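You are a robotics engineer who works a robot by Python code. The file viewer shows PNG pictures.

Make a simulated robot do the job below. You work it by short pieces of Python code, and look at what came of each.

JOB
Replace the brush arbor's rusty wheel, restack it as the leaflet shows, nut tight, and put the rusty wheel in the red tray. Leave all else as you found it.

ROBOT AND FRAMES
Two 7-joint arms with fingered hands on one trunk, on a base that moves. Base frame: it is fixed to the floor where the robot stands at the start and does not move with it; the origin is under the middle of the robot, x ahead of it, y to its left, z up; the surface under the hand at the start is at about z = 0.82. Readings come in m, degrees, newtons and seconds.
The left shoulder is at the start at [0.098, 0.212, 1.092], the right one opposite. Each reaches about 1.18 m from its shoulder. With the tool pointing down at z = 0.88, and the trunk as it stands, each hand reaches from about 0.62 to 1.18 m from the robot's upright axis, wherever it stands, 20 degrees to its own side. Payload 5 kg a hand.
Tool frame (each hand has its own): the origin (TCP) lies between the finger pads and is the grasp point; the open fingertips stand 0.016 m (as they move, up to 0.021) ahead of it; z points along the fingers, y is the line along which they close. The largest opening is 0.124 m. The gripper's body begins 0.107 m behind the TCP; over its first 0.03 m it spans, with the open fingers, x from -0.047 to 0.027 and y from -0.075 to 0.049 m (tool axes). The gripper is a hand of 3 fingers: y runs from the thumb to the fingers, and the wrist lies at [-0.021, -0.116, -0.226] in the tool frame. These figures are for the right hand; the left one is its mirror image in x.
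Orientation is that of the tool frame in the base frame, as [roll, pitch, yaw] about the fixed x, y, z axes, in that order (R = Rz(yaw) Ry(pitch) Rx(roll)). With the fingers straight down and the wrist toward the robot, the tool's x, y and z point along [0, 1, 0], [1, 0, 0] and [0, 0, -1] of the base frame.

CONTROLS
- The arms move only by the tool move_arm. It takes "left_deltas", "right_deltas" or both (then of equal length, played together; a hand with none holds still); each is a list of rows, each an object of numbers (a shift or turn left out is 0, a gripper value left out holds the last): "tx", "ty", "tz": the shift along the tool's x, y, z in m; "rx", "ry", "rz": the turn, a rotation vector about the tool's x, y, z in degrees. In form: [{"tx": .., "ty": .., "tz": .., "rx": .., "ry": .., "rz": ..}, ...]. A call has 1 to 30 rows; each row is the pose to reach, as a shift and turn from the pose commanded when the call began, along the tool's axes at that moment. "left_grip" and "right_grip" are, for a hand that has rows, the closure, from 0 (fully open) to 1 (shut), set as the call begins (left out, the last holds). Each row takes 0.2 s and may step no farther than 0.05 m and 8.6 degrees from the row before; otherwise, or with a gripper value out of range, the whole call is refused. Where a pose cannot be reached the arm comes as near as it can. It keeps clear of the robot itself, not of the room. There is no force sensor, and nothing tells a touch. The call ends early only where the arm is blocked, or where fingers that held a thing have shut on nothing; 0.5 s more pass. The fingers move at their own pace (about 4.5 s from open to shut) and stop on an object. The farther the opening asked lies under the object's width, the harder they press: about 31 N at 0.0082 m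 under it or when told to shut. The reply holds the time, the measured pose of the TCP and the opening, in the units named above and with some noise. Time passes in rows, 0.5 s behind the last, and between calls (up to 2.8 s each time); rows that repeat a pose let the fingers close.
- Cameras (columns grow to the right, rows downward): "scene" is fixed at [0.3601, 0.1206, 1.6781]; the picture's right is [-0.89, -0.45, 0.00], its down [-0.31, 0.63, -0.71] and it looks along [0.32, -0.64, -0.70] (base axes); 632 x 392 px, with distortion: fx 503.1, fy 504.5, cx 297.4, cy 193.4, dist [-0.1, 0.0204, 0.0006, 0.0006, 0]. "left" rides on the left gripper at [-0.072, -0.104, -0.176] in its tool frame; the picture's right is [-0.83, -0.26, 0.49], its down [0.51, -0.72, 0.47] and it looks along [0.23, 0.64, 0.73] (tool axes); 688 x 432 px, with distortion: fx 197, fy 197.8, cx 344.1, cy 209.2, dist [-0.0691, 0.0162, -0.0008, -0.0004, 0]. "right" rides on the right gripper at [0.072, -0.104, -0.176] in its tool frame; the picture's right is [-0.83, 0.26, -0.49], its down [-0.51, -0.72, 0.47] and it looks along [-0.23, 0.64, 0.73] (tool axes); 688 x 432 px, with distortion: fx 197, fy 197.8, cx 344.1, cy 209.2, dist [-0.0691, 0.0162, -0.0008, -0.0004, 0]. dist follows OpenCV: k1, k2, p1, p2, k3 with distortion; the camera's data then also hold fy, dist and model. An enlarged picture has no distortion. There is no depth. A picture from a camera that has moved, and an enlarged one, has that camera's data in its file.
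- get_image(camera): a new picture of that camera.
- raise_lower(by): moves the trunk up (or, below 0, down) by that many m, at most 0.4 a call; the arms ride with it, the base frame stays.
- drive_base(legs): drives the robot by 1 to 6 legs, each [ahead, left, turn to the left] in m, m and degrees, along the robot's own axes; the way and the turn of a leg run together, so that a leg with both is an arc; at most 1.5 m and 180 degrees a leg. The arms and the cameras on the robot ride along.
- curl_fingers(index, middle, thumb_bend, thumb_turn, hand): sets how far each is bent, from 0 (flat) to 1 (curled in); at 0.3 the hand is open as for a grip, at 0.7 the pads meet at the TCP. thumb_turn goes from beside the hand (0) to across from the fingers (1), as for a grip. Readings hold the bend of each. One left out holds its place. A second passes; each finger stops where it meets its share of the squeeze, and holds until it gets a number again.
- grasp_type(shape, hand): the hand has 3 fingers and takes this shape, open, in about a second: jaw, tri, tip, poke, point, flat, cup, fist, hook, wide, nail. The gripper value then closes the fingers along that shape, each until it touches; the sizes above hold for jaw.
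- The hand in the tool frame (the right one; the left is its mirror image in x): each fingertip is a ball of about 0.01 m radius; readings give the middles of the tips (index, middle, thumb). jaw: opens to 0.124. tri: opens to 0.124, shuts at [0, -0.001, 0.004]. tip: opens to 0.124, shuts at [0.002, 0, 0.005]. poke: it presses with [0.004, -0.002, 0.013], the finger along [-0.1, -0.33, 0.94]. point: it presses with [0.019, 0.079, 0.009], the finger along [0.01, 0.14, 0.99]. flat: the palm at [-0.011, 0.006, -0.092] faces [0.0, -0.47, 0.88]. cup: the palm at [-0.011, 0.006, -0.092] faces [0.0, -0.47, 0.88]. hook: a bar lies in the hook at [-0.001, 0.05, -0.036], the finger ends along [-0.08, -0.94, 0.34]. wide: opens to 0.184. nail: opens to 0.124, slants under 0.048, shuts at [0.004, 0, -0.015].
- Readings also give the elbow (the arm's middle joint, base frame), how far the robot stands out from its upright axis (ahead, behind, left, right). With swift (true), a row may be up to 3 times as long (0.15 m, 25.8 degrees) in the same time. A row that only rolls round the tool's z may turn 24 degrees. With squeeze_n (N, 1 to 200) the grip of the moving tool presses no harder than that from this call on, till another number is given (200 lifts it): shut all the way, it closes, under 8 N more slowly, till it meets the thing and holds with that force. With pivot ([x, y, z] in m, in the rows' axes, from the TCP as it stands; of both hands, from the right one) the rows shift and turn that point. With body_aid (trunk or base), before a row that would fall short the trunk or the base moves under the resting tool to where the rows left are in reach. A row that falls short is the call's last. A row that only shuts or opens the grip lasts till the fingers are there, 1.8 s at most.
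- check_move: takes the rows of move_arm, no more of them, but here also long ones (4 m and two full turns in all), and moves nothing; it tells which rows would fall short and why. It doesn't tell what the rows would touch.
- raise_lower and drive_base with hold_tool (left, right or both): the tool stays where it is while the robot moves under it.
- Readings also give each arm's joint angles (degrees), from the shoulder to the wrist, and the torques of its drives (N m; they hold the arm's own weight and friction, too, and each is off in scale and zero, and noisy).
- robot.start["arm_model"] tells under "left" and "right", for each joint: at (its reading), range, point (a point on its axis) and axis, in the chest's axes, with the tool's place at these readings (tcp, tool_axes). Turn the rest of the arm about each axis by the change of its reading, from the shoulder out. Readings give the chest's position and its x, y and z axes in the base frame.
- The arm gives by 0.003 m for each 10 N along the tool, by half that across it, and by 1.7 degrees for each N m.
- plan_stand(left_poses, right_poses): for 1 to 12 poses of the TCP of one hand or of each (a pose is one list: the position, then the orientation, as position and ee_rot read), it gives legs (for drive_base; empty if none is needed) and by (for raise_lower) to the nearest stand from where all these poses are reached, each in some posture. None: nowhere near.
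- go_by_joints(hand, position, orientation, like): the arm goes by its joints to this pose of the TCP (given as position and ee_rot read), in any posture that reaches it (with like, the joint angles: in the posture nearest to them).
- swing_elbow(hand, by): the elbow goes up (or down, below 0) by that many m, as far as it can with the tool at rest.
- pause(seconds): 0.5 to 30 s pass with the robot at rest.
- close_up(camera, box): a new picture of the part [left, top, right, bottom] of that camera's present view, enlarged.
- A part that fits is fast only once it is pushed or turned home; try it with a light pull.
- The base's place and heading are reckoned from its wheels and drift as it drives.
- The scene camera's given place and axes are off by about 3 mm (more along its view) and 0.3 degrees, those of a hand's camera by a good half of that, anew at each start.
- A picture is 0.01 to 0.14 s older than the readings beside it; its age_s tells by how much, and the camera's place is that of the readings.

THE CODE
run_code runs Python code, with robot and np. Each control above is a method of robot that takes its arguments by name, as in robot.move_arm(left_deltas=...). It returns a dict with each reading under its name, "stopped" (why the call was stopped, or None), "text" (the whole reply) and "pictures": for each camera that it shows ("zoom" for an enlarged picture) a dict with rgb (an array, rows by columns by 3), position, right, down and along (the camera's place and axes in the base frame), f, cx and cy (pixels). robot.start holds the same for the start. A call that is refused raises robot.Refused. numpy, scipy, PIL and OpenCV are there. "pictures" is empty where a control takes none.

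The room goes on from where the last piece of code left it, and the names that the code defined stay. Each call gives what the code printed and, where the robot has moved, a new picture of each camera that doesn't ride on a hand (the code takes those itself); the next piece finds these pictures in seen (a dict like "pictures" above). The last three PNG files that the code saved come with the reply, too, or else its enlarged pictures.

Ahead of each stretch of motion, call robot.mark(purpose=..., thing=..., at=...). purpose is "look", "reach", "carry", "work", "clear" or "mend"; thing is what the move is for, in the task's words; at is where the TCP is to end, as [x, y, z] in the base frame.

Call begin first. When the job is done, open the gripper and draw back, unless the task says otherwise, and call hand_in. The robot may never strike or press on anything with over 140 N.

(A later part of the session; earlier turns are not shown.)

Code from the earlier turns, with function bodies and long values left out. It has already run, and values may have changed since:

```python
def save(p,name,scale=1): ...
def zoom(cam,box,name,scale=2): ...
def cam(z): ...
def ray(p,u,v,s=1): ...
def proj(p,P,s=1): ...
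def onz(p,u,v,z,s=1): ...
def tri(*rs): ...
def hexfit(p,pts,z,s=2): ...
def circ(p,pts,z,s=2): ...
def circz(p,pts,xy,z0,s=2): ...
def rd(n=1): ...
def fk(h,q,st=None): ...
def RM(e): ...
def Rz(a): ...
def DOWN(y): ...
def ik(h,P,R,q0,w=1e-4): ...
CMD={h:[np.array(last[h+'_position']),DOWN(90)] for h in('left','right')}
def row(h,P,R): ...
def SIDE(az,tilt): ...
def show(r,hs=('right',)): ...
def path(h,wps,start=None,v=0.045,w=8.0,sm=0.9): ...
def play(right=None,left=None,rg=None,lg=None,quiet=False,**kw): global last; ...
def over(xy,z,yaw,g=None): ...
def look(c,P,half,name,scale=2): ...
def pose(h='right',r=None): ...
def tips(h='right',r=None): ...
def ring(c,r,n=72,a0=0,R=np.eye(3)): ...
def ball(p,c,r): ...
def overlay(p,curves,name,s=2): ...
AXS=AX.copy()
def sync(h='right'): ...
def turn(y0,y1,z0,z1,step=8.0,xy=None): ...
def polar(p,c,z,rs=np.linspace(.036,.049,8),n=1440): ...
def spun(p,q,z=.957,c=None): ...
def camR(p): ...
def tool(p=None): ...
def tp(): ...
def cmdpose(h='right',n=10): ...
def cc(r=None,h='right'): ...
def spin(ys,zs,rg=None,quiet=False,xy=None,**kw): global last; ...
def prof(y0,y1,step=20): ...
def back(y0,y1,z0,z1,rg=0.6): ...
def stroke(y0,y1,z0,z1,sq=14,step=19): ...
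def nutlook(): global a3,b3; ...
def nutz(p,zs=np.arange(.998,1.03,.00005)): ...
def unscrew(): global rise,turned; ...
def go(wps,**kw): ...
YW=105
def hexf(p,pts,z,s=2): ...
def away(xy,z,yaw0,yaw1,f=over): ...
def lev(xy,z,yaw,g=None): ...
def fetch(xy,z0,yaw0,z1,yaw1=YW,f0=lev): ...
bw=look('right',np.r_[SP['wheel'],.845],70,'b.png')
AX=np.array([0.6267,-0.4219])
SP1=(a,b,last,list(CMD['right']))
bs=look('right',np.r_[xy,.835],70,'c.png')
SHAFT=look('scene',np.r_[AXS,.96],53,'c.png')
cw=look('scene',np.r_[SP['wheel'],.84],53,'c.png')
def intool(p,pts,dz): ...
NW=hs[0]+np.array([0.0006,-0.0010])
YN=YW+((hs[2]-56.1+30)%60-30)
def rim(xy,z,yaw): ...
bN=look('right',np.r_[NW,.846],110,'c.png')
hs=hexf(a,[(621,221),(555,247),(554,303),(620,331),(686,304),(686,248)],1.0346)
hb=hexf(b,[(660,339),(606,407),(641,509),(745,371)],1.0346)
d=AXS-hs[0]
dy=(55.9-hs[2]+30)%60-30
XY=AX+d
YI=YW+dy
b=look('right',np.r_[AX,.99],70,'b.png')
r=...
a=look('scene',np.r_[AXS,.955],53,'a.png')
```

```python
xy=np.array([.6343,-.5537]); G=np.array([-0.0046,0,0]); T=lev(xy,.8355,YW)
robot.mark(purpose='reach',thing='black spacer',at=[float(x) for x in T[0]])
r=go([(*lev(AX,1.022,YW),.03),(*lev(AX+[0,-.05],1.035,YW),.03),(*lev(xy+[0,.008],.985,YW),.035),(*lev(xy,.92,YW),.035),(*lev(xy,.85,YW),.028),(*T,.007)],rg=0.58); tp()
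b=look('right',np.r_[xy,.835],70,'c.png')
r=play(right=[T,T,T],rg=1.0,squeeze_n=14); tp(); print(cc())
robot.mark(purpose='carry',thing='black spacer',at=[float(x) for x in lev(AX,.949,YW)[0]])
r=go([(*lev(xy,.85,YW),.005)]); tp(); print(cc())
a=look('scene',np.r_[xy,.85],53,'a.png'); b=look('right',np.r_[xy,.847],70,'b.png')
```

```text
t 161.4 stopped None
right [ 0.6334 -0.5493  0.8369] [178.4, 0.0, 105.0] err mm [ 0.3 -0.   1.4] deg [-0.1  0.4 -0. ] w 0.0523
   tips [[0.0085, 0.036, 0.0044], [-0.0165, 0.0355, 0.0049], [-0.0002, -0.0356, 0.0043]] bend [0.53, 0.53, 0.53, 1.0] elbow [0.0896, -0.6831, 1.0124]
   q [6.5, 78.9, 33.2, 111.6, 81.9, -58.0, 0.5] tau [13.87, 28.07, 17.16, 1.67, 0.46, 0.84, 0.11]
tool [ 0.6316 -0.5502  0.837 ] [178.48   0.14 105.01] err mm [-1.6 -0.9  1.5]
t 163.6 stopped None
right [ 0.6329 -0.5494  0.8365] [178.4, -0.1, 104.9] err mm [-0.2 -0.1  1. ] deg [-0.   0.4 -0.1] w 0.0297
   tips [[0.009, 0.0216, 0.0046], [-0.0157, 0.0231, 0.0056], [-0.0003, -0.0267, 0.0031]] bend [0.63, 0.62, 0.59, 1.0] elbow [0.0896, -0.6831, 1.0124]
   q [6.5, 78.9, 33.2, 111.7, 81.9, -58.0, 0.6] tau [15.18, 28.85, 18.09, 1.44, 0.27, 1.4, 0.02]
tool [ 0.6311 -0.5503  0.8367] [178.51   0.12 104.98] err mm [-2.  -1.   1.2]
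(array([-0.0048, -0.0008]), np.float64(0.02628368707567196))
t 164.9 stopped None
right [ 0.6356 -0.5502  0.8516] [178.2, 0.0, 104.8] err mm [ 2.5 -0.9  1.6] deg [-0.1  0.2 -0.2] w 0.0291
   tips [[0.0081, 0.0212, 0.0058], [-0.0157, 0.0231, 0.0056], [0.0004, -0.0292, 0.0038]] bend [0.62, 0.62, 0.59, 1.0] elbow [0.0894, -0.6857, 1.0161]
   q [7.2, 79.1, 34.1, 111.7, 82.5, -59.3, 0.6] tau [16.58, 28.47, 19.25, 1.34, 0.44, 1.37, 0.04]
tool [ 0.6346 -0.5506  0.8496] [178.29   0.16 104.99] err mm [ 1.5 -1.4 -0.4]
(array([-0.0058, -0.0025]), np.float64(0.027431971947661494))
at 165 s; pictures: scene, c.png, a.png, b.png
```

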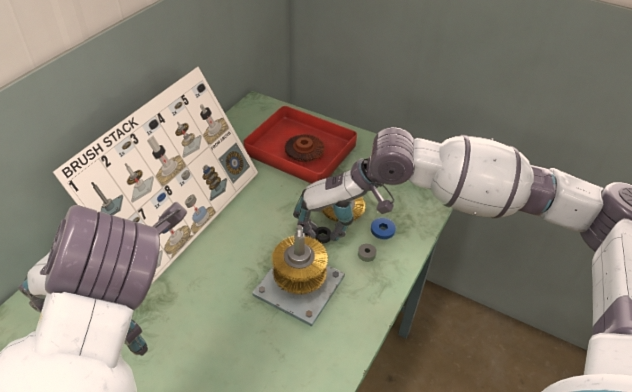

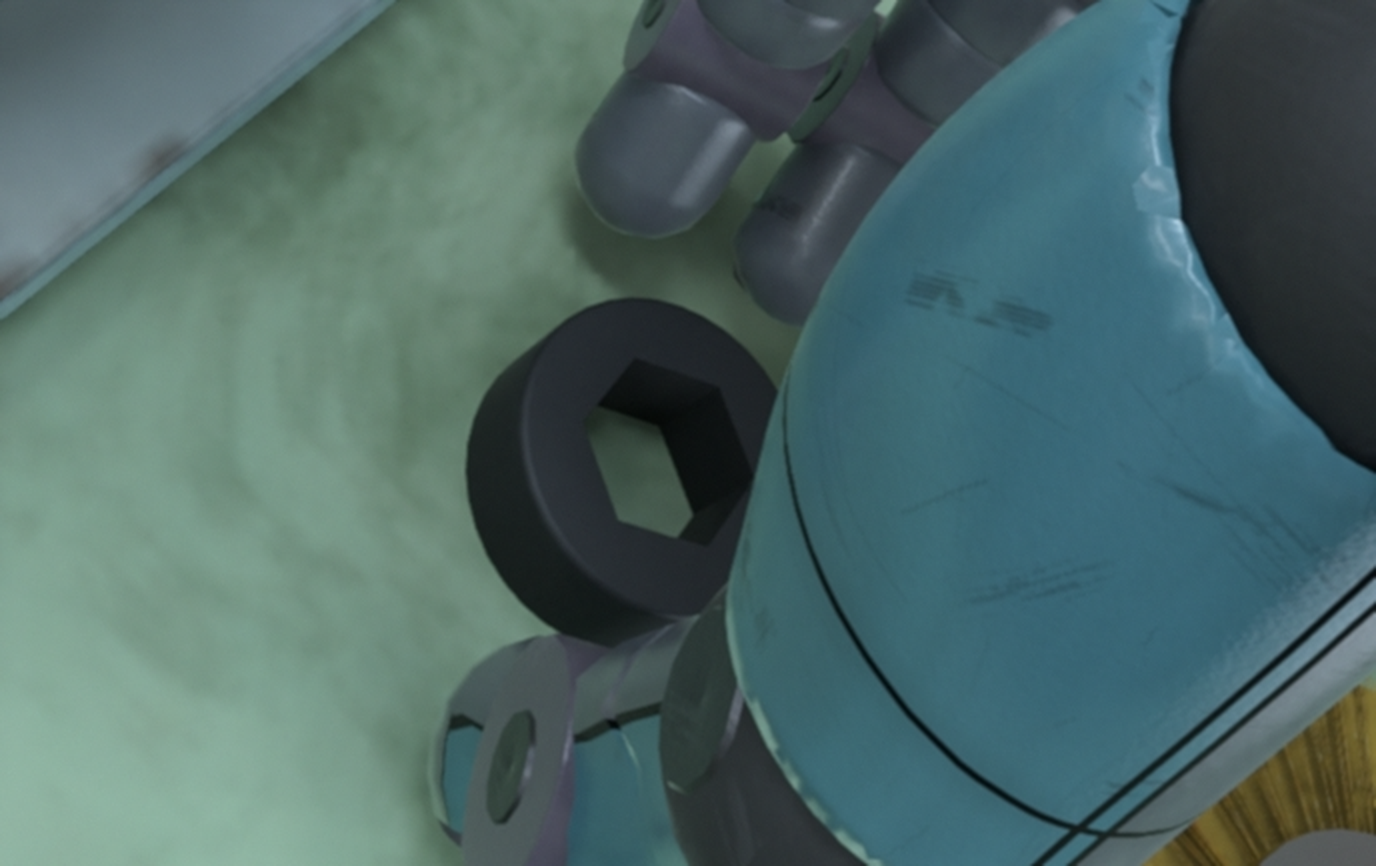

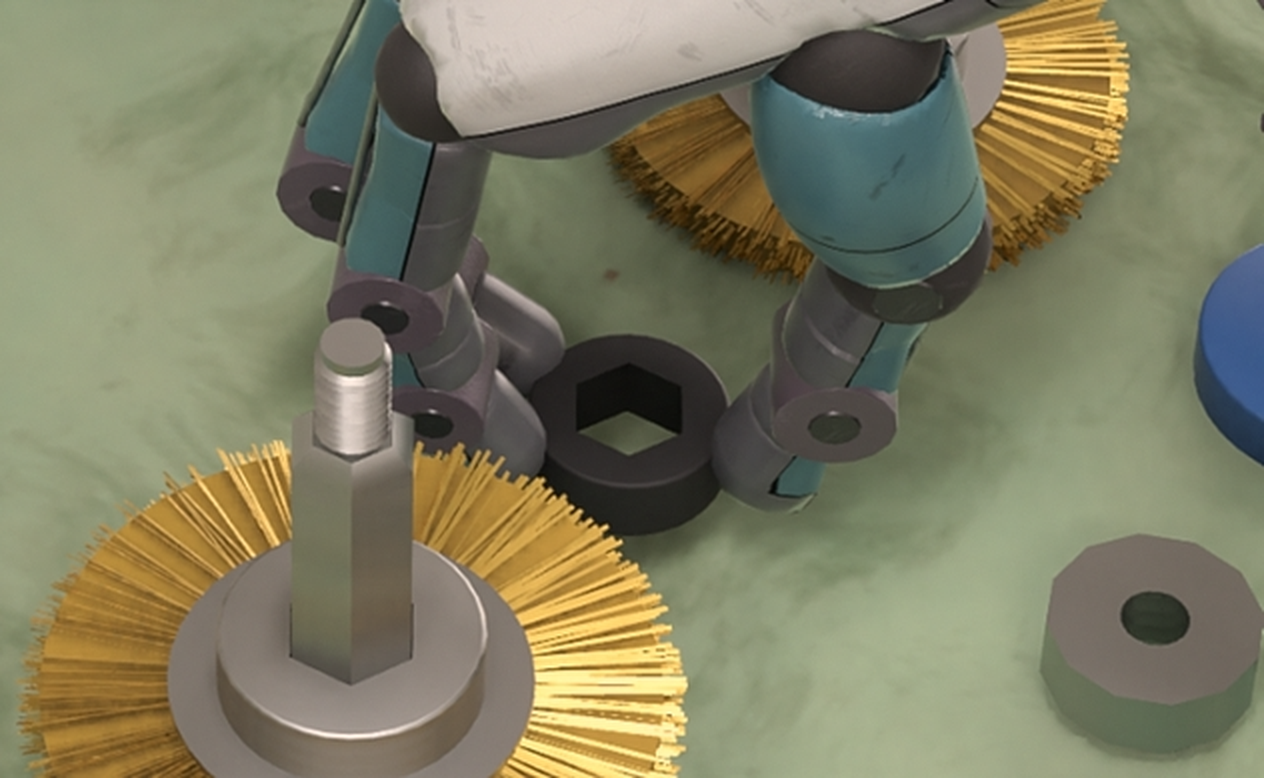

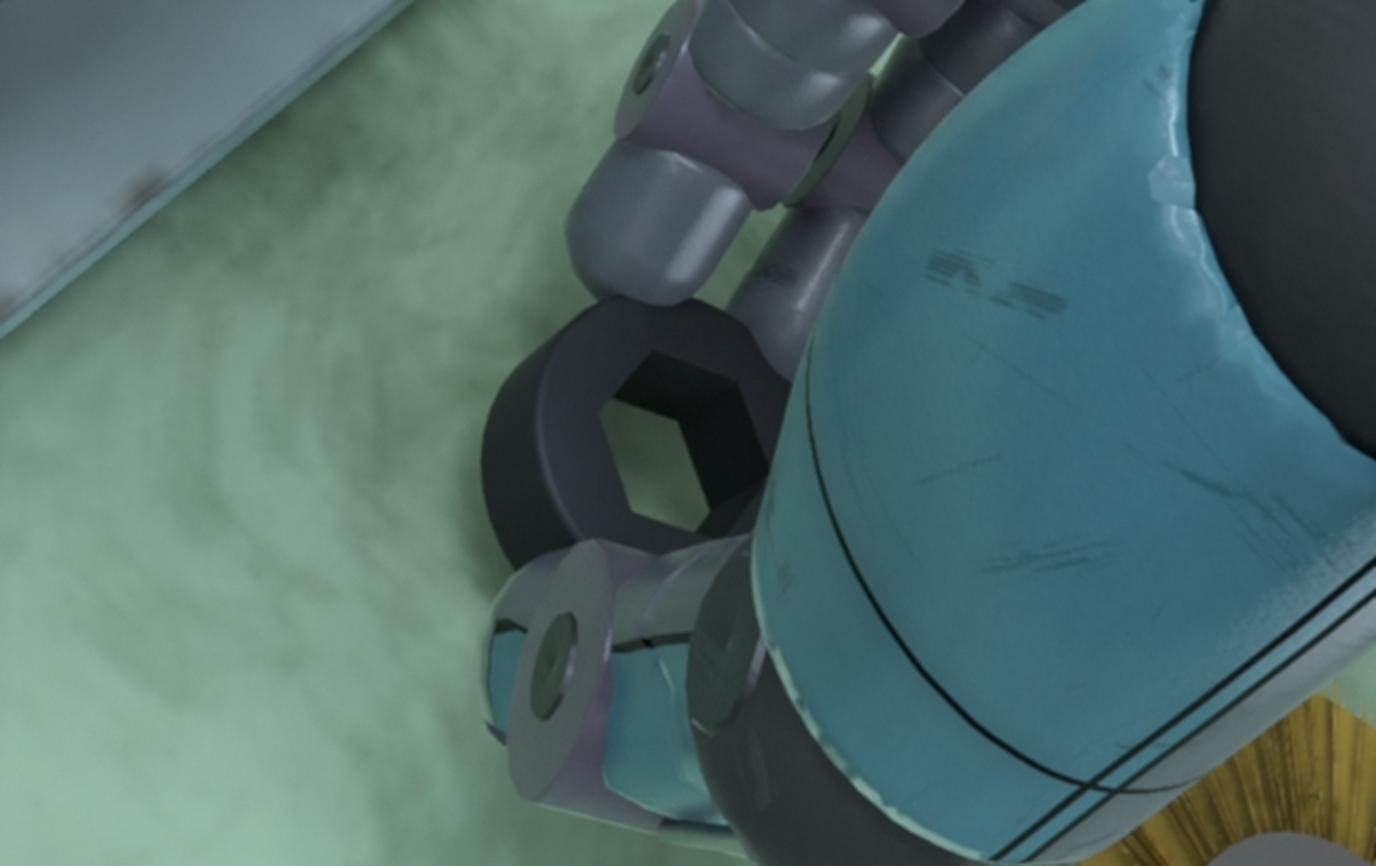

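```python
G=np.array([-0.005,-0.001,0])
r=go([(*lev(xy,.88,YW),.016),(*lev(xy,.93,YW),.026),(*lev(xy+[0,.015],1.0,YW),.028),(*lev(AX+[0,-.06],1.04,YW),.026),(*lev(AX,1.04,YW),.02),(*lev(AX,1.026,YW),.008)]); tp(); print(cc())
a=look('scene',np.r_[AXS,1.0],53,'a.png'); b=look('right',np.r_[AX,1.024],70,'b.png')
```

```text
t 168.4 stopped None
right [ 0.6262 -0.4159  1.0263] [178.2, 0.0, 104.8] err mm [-0.2  0.9  0.3] deg [-0.1  0.2 -0.2] w 0.0291
   tips [[0.0081, 0.0212, 0.0058], [-0.0157, 0.0231, 0.0056], [0.0004, -0.0292, 0.0038]] bend [0.62, 0.62, 0.59, 1.0] elbow [0.1442, -0.6866, 1.1355]
   q [15.0, 94.2, 39.6, 121.7, 89.7, -67.2, 21.7] tau [19.16, 27.15, 17.98, -3.93, -0.1, 1.44, 0.04]
tool [ 0.626  -0.4162  1.0266] [178.28   0.08 104.92] err mm [-0.4  0.6  0.6]
(array([-0.0058, -0.0025]), np.float64(0.027431971947661494))
at 168 s; pictures: scene, a.png, b.png
```

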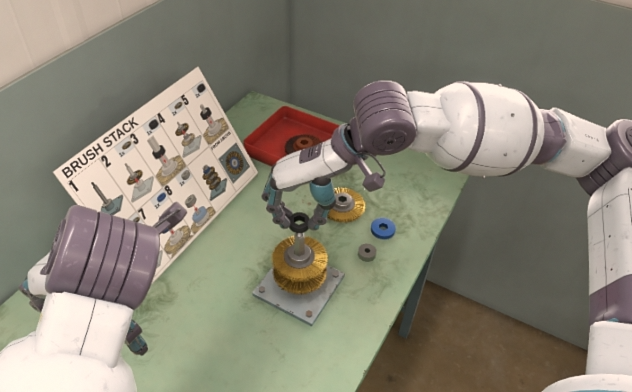

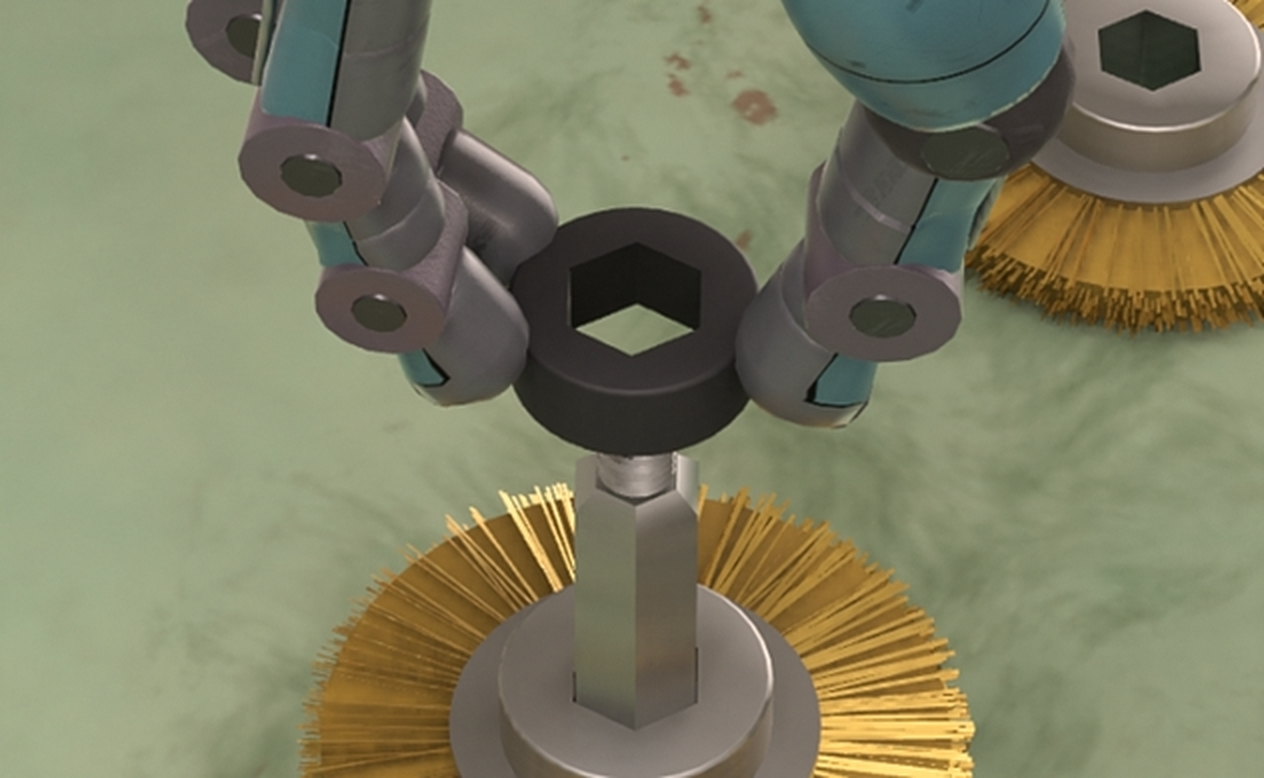

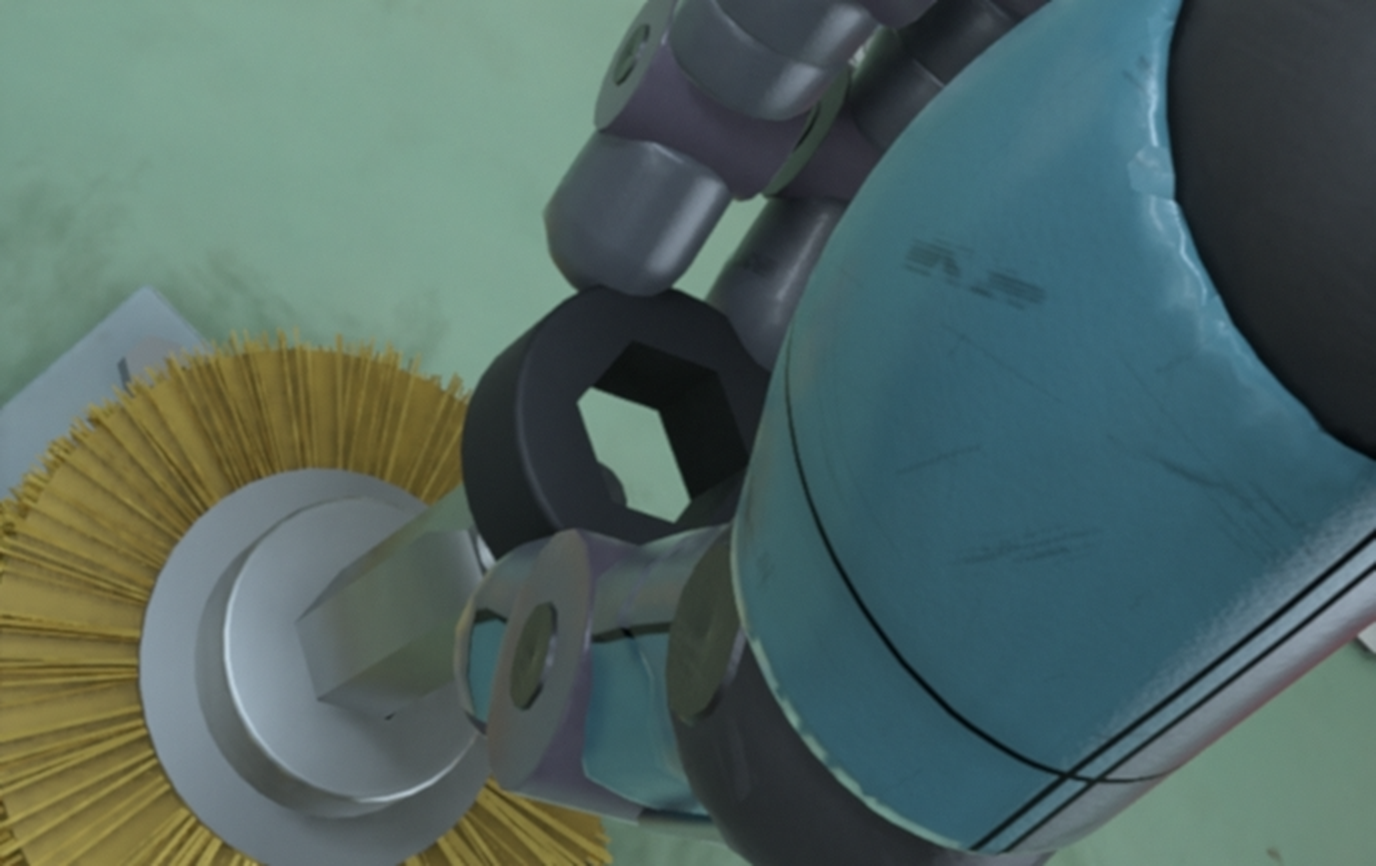

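```python
hs=hexf(a,[(636,241),(570,267),(569,326),(633,356),(700,329),(701,270)],1.0233); print(hs)
d=AXS-hs[0]; dy=(55.9-hs[2]+30)%60-30; print(d,dy); assert np.linalg.norm(d)<.0045 and abs(dy)<3
XY=AX+.8*d; YI=YW+dy
r=go([(*lev(XY,1.018,YI),.006),(*lev(XY,1.0,YI),.007),(*lev(XY,.984,YI),.004)]); tp()
a=look('scene',np.r_[AXS,.98],53,'a.png'); b=look('right',np.r_[AX,.98],70,'b.png')
```

```text
(array([ 0.626 , -0.4181]), np.float64(0.01144), np.float64(55.15), np.float64(0.00035))
[ 0.0009 -0.0027] 0.75
t 170.8 stopped None
right [ 0.6267 -0.417   0.9854] [178.1, 0.1, 105.5] err mm [-0.3  2.   1.4] deg [-0.1  0.1 -0.3] w 0.028
   tips [[0.0088, 0.0209, 0.0052], [-0.0155, 0.0225, 0.0038], [-0.0001, -0.0268, 0.004]] bend [0.63, 0.62, 0.6, 1.0] elbow [0.1374, -0.6892, 1.116]
   q [13.2, 92.0, 37.2, 122.7, 86.3, -64.5, 21.0] tau [18.44, 26.52, 17.64, -4.65, -0.95, 1.04, -0.01]
tool [ 0.6252 -0.4186  0.9846] [178.28   0.03 105.48] err mm [-1.8  0.4  0.5]
at 171 s; pictures: scene, a.png, b.png
```

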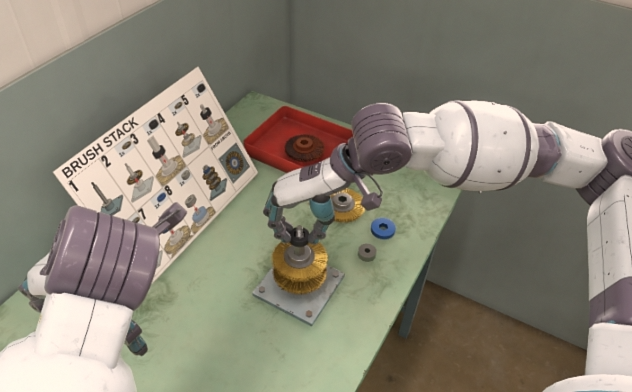

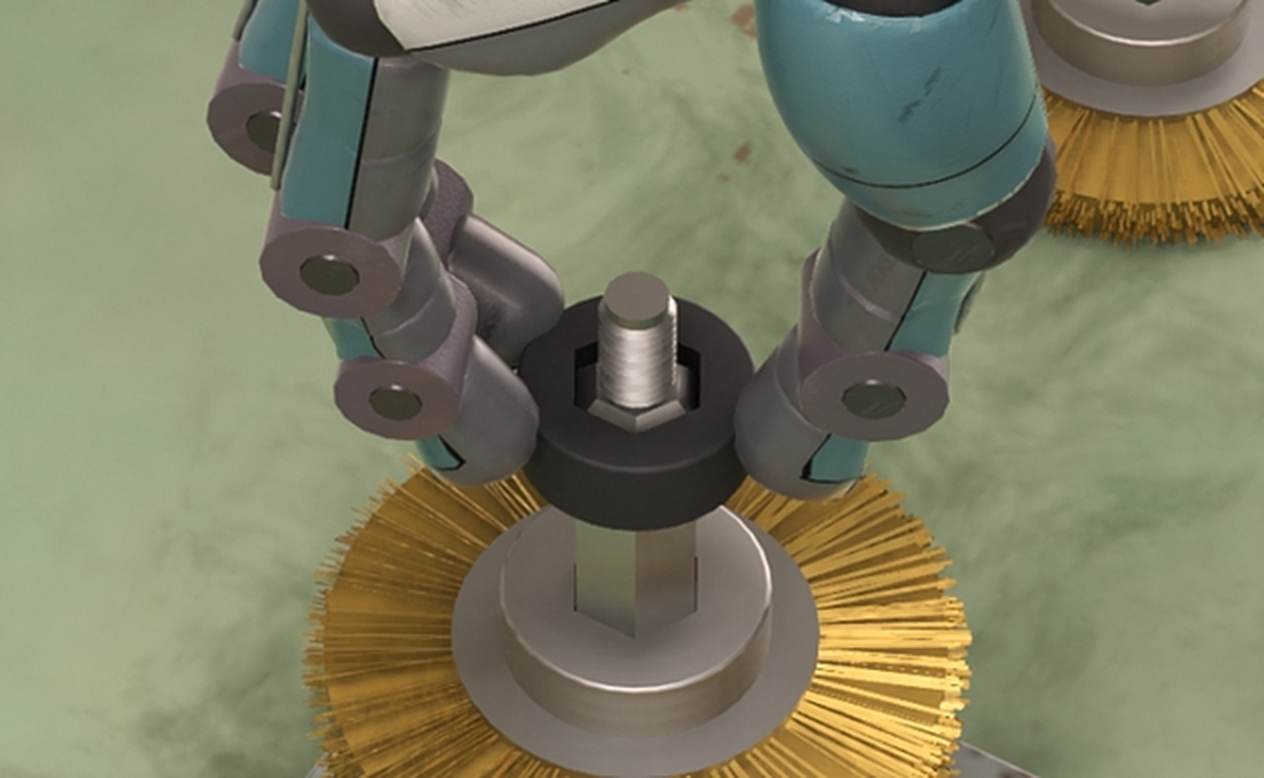

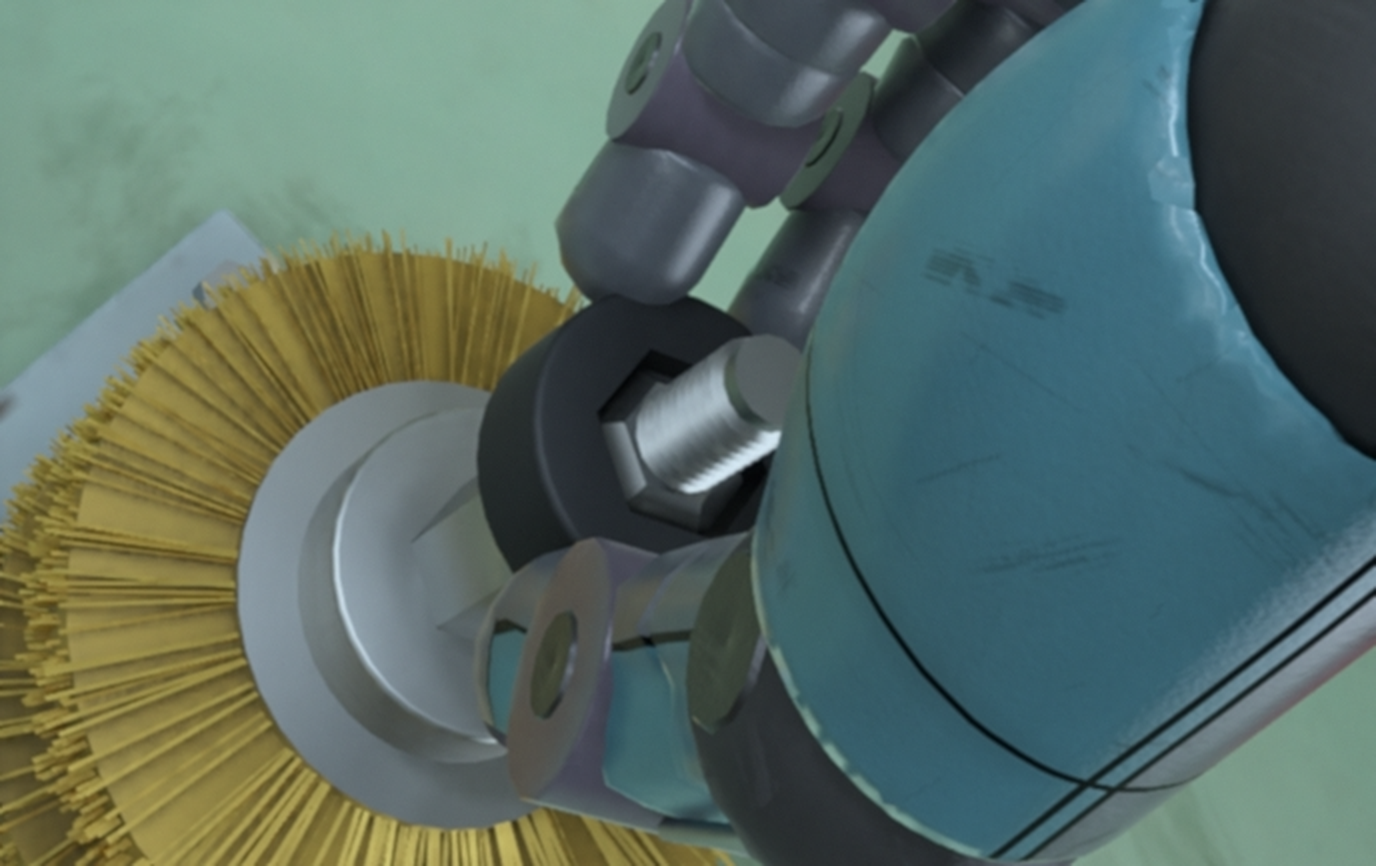

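```python
XY=XY+[-.0006,.0008]
r=go([(*lev(XY,.956,YI),.009),(*lev(XY,.9478,YI),.005)]); tp()
hs=hexf(cw,[(620,330),(572,351),(576,392),(627,412),(676,391),(671,350)],.8462); print(hs,hexf(bw,[(670,346),(617,411),(651,508),(740,536),(788,467),(753,375)],.8455))
WX=np.array([.6345,-.6718])
assert not r['stopped'] and r['right_position'][2]<.952
robot.mark(purpose='clear',thing='black spacer',at=[float(x) for x in CMD['right'][0]])
r=play(right=[tuple(CMD['right'])],rg=0.6,quiet=True)
robot.mark(purpose='reach',thing='top brass wheel',at=[float(x) for x in rim(WX,.834,YW)[0]])
r=go([(*lev(XY,1.022,YI),.028),(*rim(AX+[0,-.05],1.037,YW),.03),(*rim([.633,-.62],.97,YW),.04),(*rim(WX,.905,YW),.035),(*rim(WX,.866,YW),.02)],rg=0.0); tp()
c=look('scene',np.r_[AXS,.955],53,'c.png'); overlay(c,[ring(np.r_[AXS,.9456],.0188)],'c.png')
a=look('scene',np.r_[WX,.85],53,'a.png'); b=look('right',np.r_[WX,.846],110,'b.png')
```

```text
t 172.7 stopped None
right [ 0.6268 -0.4179  0.9482] [178.1, 0.1, 105.5] err mm [0.4 0.3 0.4] deg [-0.1  0.1 -0.3] w 0.028
   tips [[0.0085, 0.0219, 0.0035], [-0.0159, 0.0229, 0.0051], [-0.0001, -0.0268, 0.004]] bend [0.63, 0.62, 0.6, 1.0] elbow [0.1344, -0.6899, 1.1007]
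   q [11.6, 90.5, 34.9, 123.8, 82.9, -62.0, 21.5] tau [19.05, 26.29, 17.81, -2.81, -0.59, 1.03, 0.03]
tool [ 0.6259 -0.4184  0.9494] [178.33   0.07 105.35] err mm [-0.5 -0.2  1.6]
(array([ 0.6372, -0.6681]), np.float64(0.01133), np.float64(57.06), np.float64(0.00015)) (array([ 0.6343, -0.6722]), np.float64(0.01146), np.float64(55.67), np.float64(0.00011))
t 177.6 stopped None
right [ 0.6328 -0.6699  0.8663] [179.2, 0.0, 105.1] err mm [-1.1 -0.5  0.3] deg [-0.1  0.2  0.1] w 0.123
   tips [[0.0089, 0.0701, 0.0043], [-0.0161, 0.0717, 0.0053], [-0.0007, -0.0721, 0.0016]] bend [0.31, 0.3, 0.33, 0.97] elbow [0.0876, -0.6824, 1.0075]
   q [9.9, 78.1, 36.7, 97.0, 90.7, -64.8, -16.7] tau [17.52, 33.03, 20.43, 2.63, 0.62, 1.17, 0.14]
tool [ 0.6333 -0.6702  0.8665] [179.18   0.19 105.1 ] err mm [-0.5 -0.8  0.5]
at 178 s; pictures: scene, c.png, a.png, b.png
```

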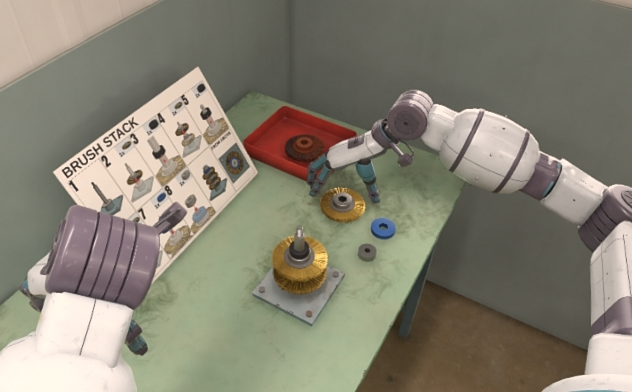

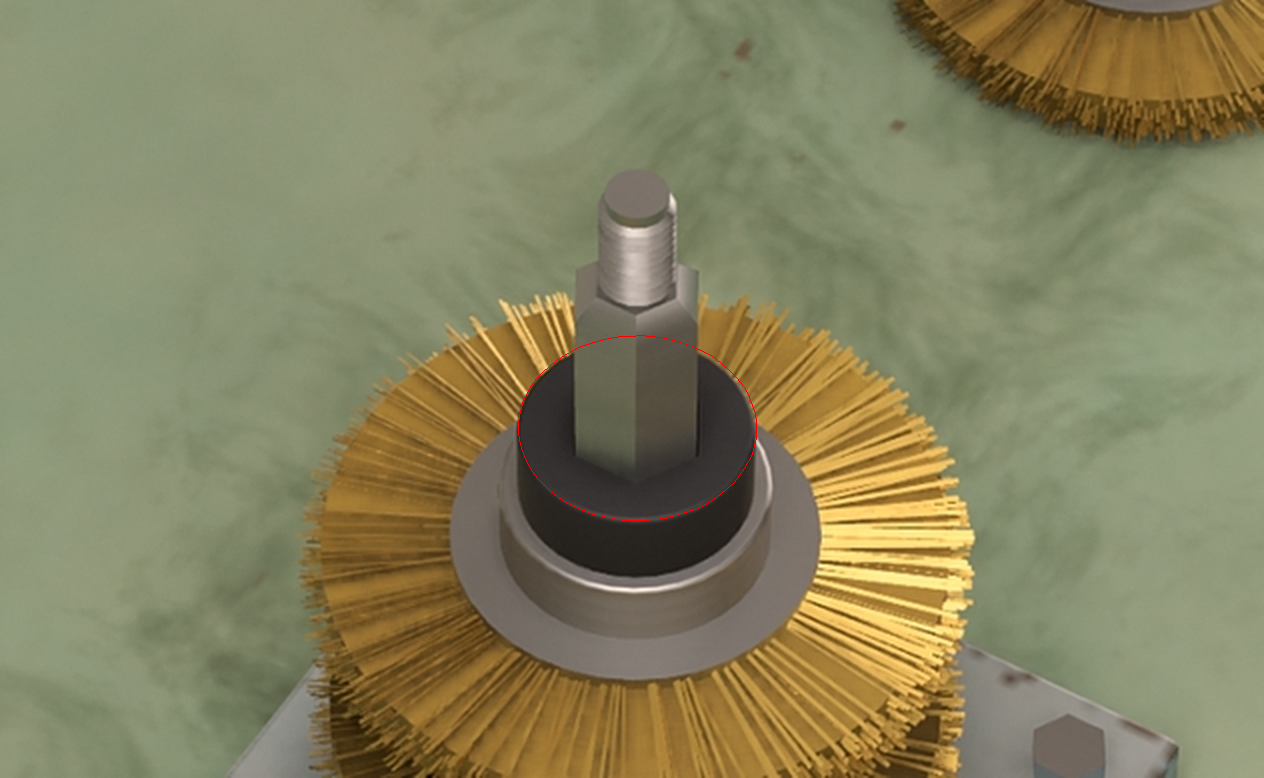

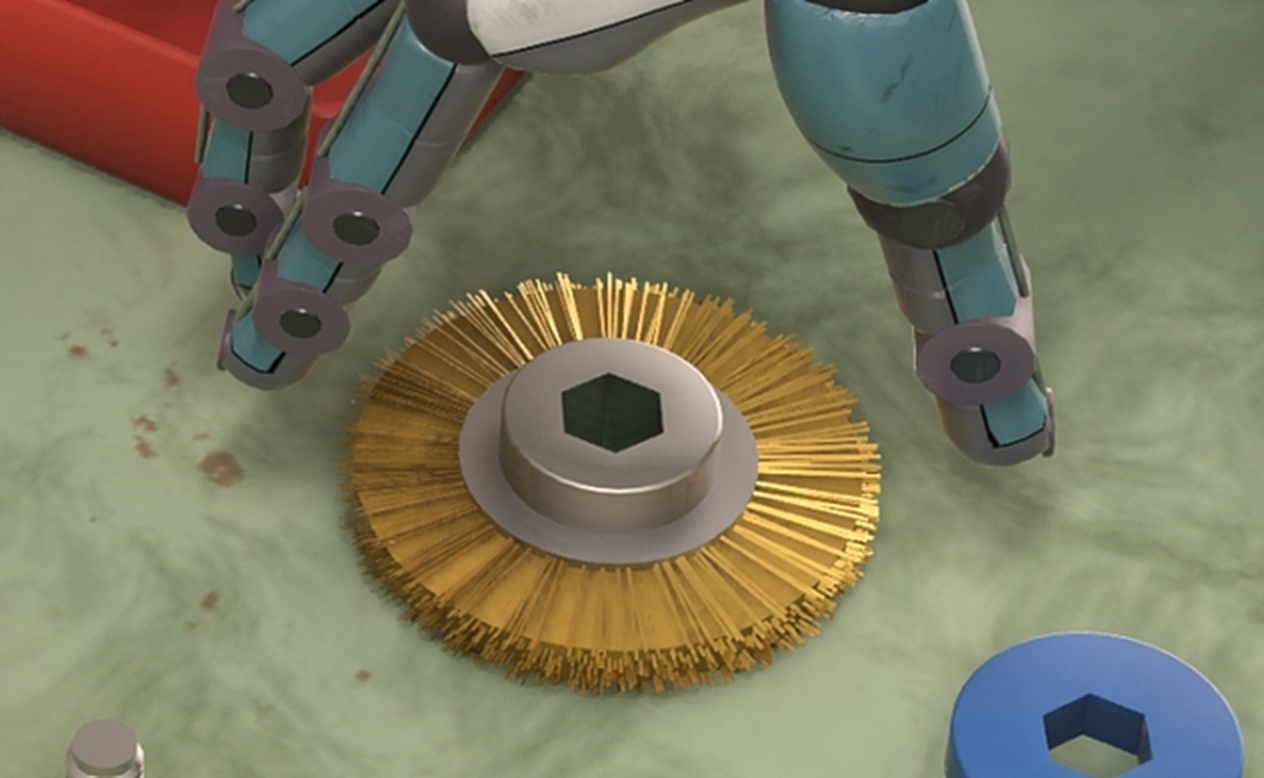

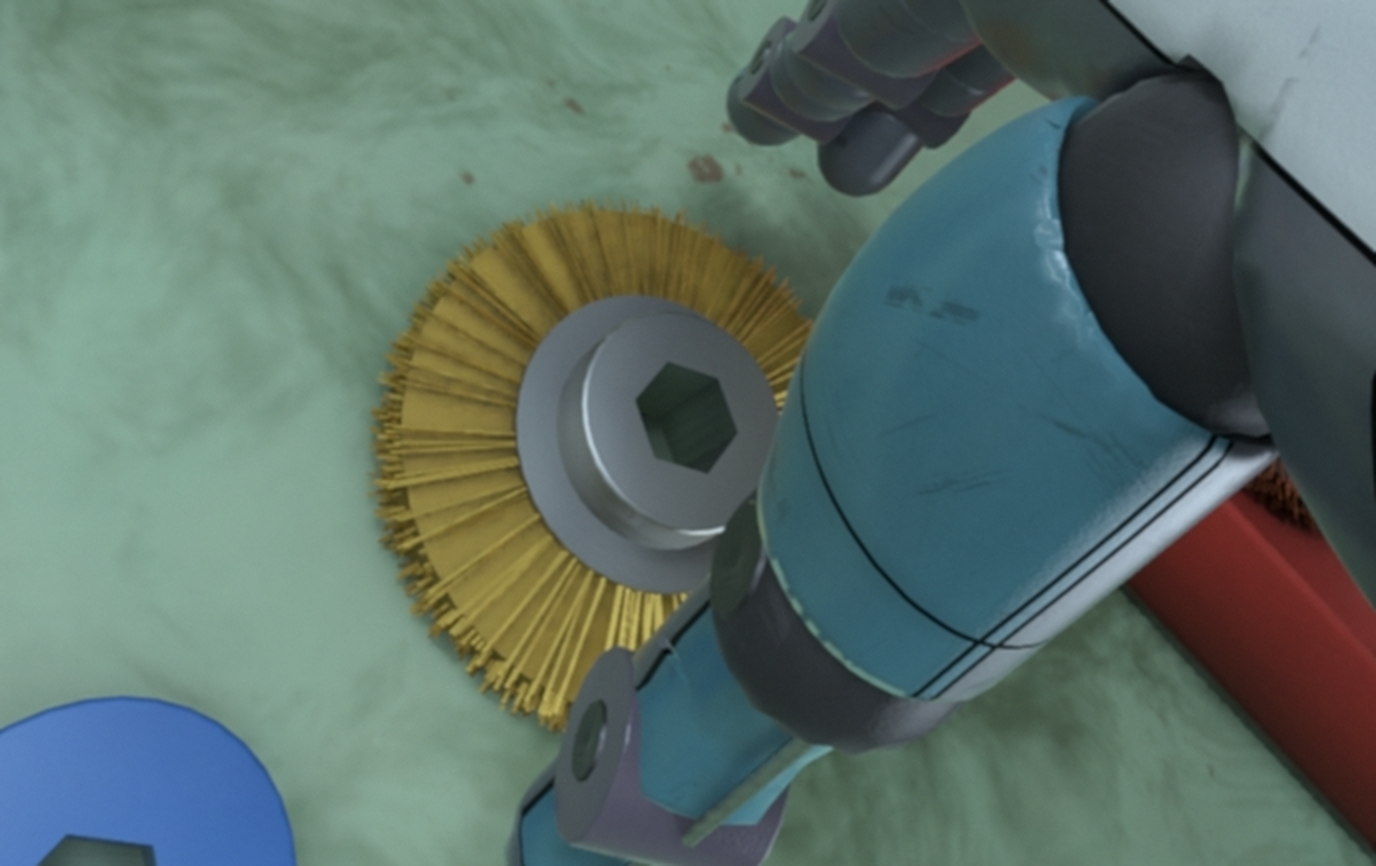

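```python
refR=intool(bN,[(664,375),(629,417),(652,480),(717,394)],-.0106)
now=intool(b,[(670,361),(636,401),(656,458),(708,473),(738,431),(718,377)],.0202); print(refR,now)
d=(DOWN(YW)@np.r_[now[0]-refR[0],0])[:2]; print(d); assert np.linalg.norm(d)<.004
WX=WX+d
T=rim(WX,.8335,YW)
r=go([(*rim(WX,.845,YW),.014),(*T,.007)]); tp()
r=play(right=[T,T,T],rg=1.0,squeeze_n=16); tp(); print(cc())
c=look('right',np.r_[WX,.846],110,'c.png')
robot.mark(purpose='carry',thing='top brass wheel',at=[float(x) for x in rim(AX,.961,YW)[0]])
r=go([(*rim(WX,.846,YW),.004)]); tp(); print(cc())
a=look('scene',np.r_[WX,.85],53,'a.png'); b=look('right',np.r_[WX,.857],110,'b.png')
```

```text
(array([-0.0019, -0.0017]), np.float64(0.01144), np.float64(10.63), np.float64(0.0002)) (array([-0.0014,  0.0012]), np.float64(0.01134), np.float64(11.27), np.float64(0.00031))
[0.0026 0.0012]
t 178.8 stopped None
right [ 0.6364 -0.6692  0.8348] [179.1, 0.1, 105.1] err mm [-0.1 -1.   1.3] deg [-0.1  0.1  0.1] w 0.123
   tips [[0.0089, 0.0701, 0.0043], [-0.0161, 0.0717, 0.0053], [-0.0007, -0.0721, 0.0016]] bend [0.31, 0.3, 0.33, 0.97] elbow [0.0889, -0.6832, 1.005]
   q [9.6, 77.6, 33.6, 96.7, 90.3, -61.3, -17.3] tau [15.06, 32.15, 19.25, 2.14, 0.64, 1.03, 0.08]
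tool [ 0.6351 -0.6691  0.8343] [179.07   0.15 105.  ] err mm [-1.3 -0.9  0.8]
t 180.9 stopped None
right [ 0.6359 -0.6689  0.8351] [179.3, 0.1, 105.1] err mm [-0.6 -0.7  1.6] deg [-0.2  0.3  0.1] w 0.1016
   tips [[0.0083, 0.0609, 0.0051], [-0.0154, 0.0587, 0.0055], [0.0011, -0.0616, 0.0037]] bend [0.37, 0.38, 0.37, 0.98] elbow [0.0889, -0.6832, 1.005]
   q [9.6, 77.7, 33.6, 96.7, 90.3, -61.5, -17.3] tau [15.45, 33.53, 18.44, 1.77, 0.53, 1.29, 0.09]
tool [ 0.6354 -0.6682  0.8356] [179.24   0.17 105.13] err mm [-1.  -0.   2.1]
(array([ 0.002 , -0.0002]), np.float64(0.06141445710248582))
t 182.3 stopped None
right [ 0.6366 -0.6699  0.8453] [179.2, 0.0, 105.1] err mm [ 0.1 -1.7 -0.7] deg [-0.1  0.2  0.1] w 0.1028
   tips [[0.0089, 0.0605, 0.0065], [-0.0165, 0.0596, 0.0048], [0.0011, -0.0616, 0.0037]] bend [0.36, 0.38, 0.37, 0.98] elbow [0.0948, -0.6843, 1.0051]
   q [10.1, 78.0, 34.2, 96.6, 90.6, -62.4, -17.1] tau [18.8, 35.47, 21.81, 2.37, 0.87, 1.57, 0.14]
tool [ 0.6366 -0.6694  0.8452] [179.06   0.09 105.09] err mm [ 0.1 -1.2 -0.8]
(array([-0.0017, -0.0001]), np.float64(0.06153823320930568))
at 182 s; pictures: scene, c.png, a.png, b.png
```

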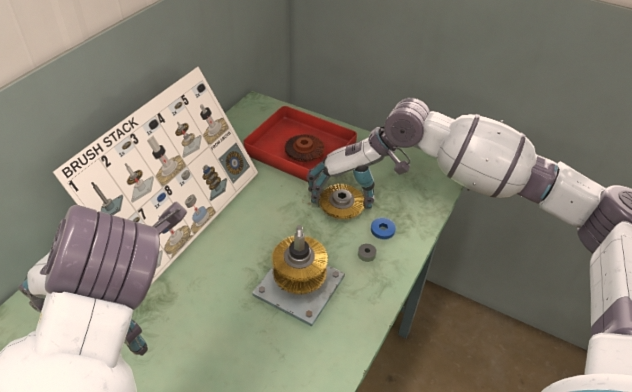

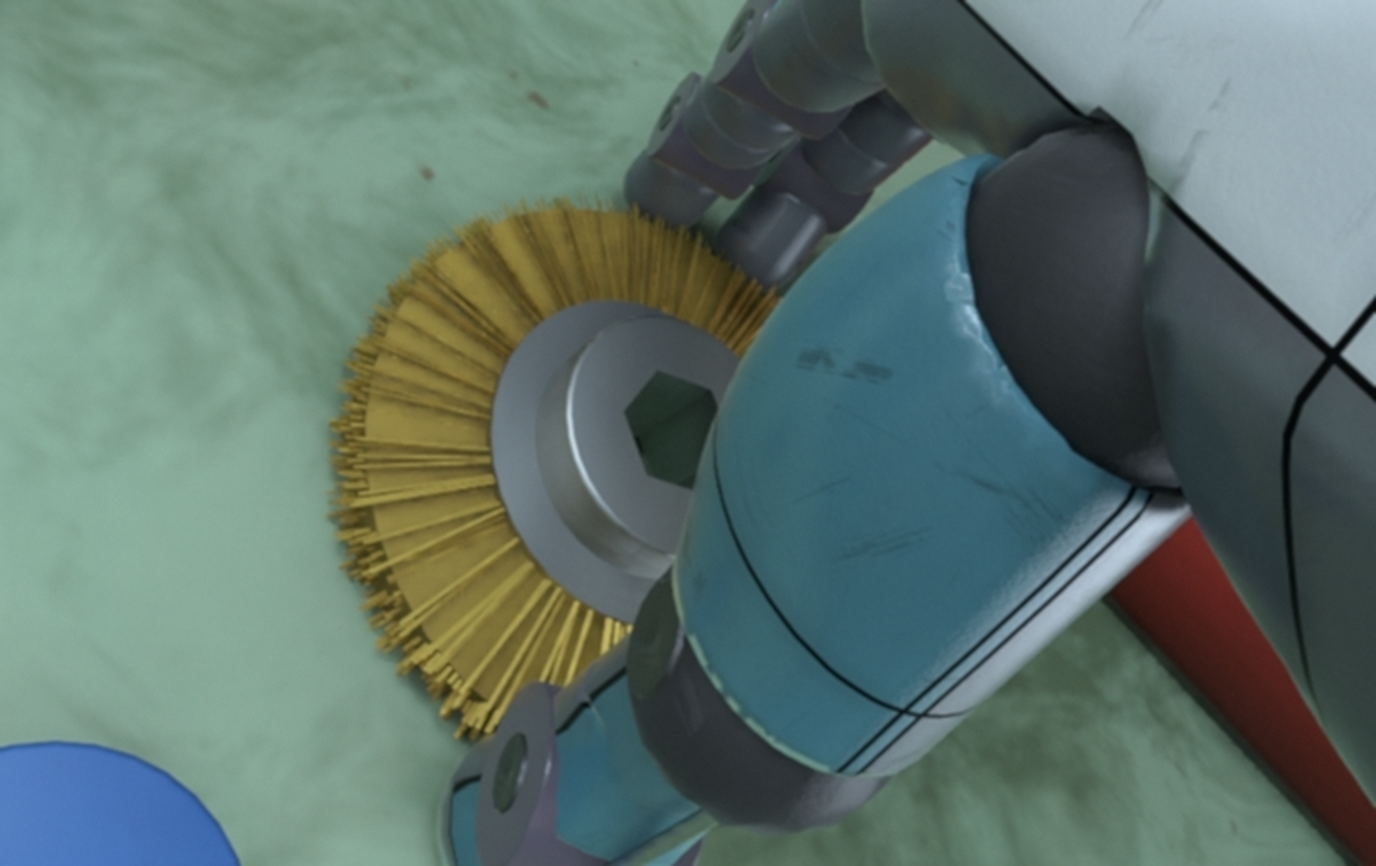

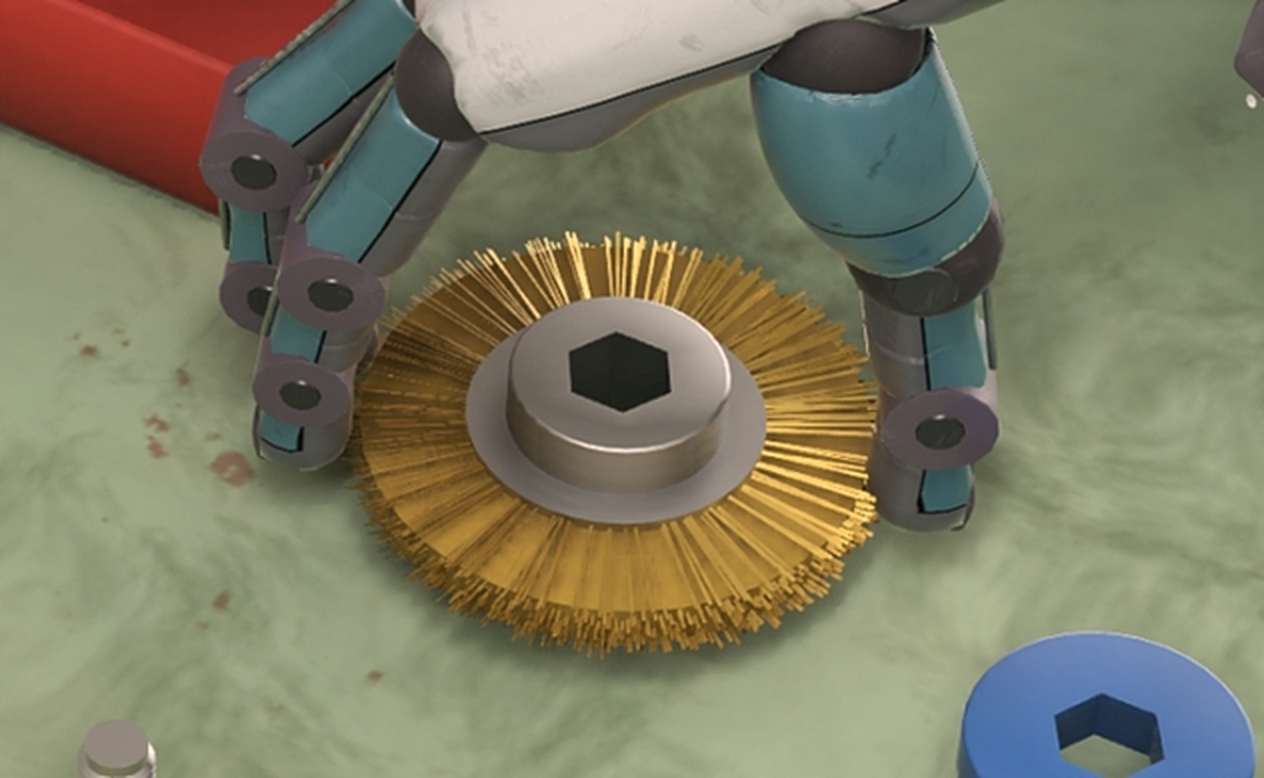

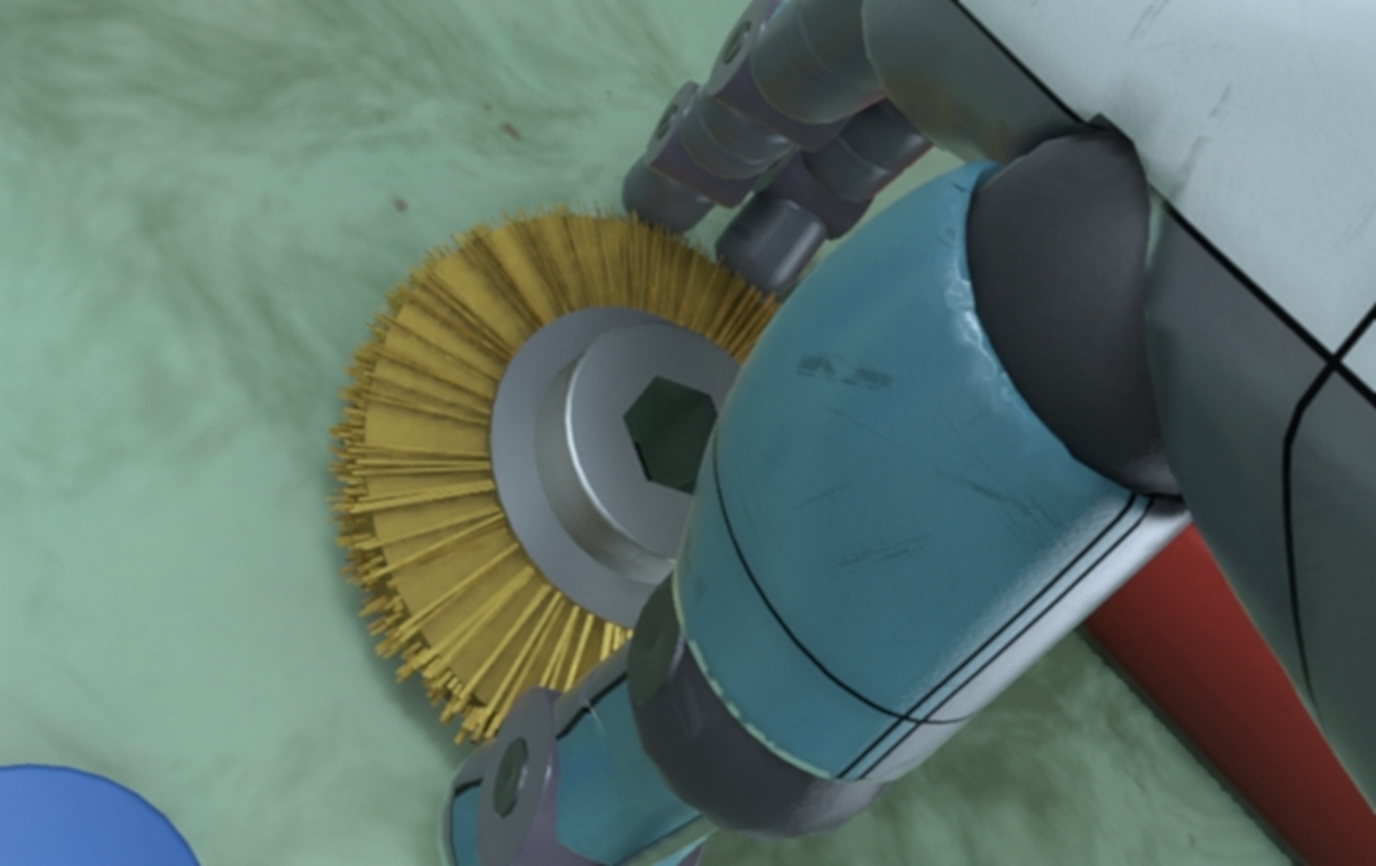

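```python
XY=AX+[-.0005,-.0008]; YI=YW-.4
r=go([(*rim(WX,.87,YW),.014),(*rim(WX+[0,.02],.925,YW),.024),(*rim([.631,-.565],1.015,YW),.03),(*rim(AX+[0,-.07],1.042,YI),.026),(*rim(XY,1.04,YI),.02),(*rim(XY,1.024,YI),.008)]); tp(); print(cc())
a=look('scene',np.r_[AXS,1.01],53,'a.png'); b=look('right',np.r_[AX,1.034],70,'b.png')
```

```text
t 187.2 stopped None
right [ 0.6277 -0.4209  1.0255] [179.2, 0.3, 104.4] err mm [ 2.1 -0.6  1.5] deg [-0.3  0.1 -0.2] w 0.1027
   tips [[0.0079, 0.0618, 0.0059], [-0.0165, 0.0596, 0.0048], [0.0011, -0.0616, 0.0037]] bend [0.36, 0.38, 0.37, 0.98] elbow [0.1462, -0.6892, 1.1405]
   q [15.8, 94.9, 38.4, 120.9, 90.0, -67.6, 21.4] tau [20.48, 28.44, 19.94, -4.39, -0.1, 1.63, 0.09]
tool [ 0.6285 -0.4209  1.0242] [179.19   0.31 104.56] err mm [ 2.9 -0.6  0.2]
(array([0.0011, 0.0003]), np.float64(0.061884771062206946))
at 187 s; pictures: scene, a.png, b.png
```

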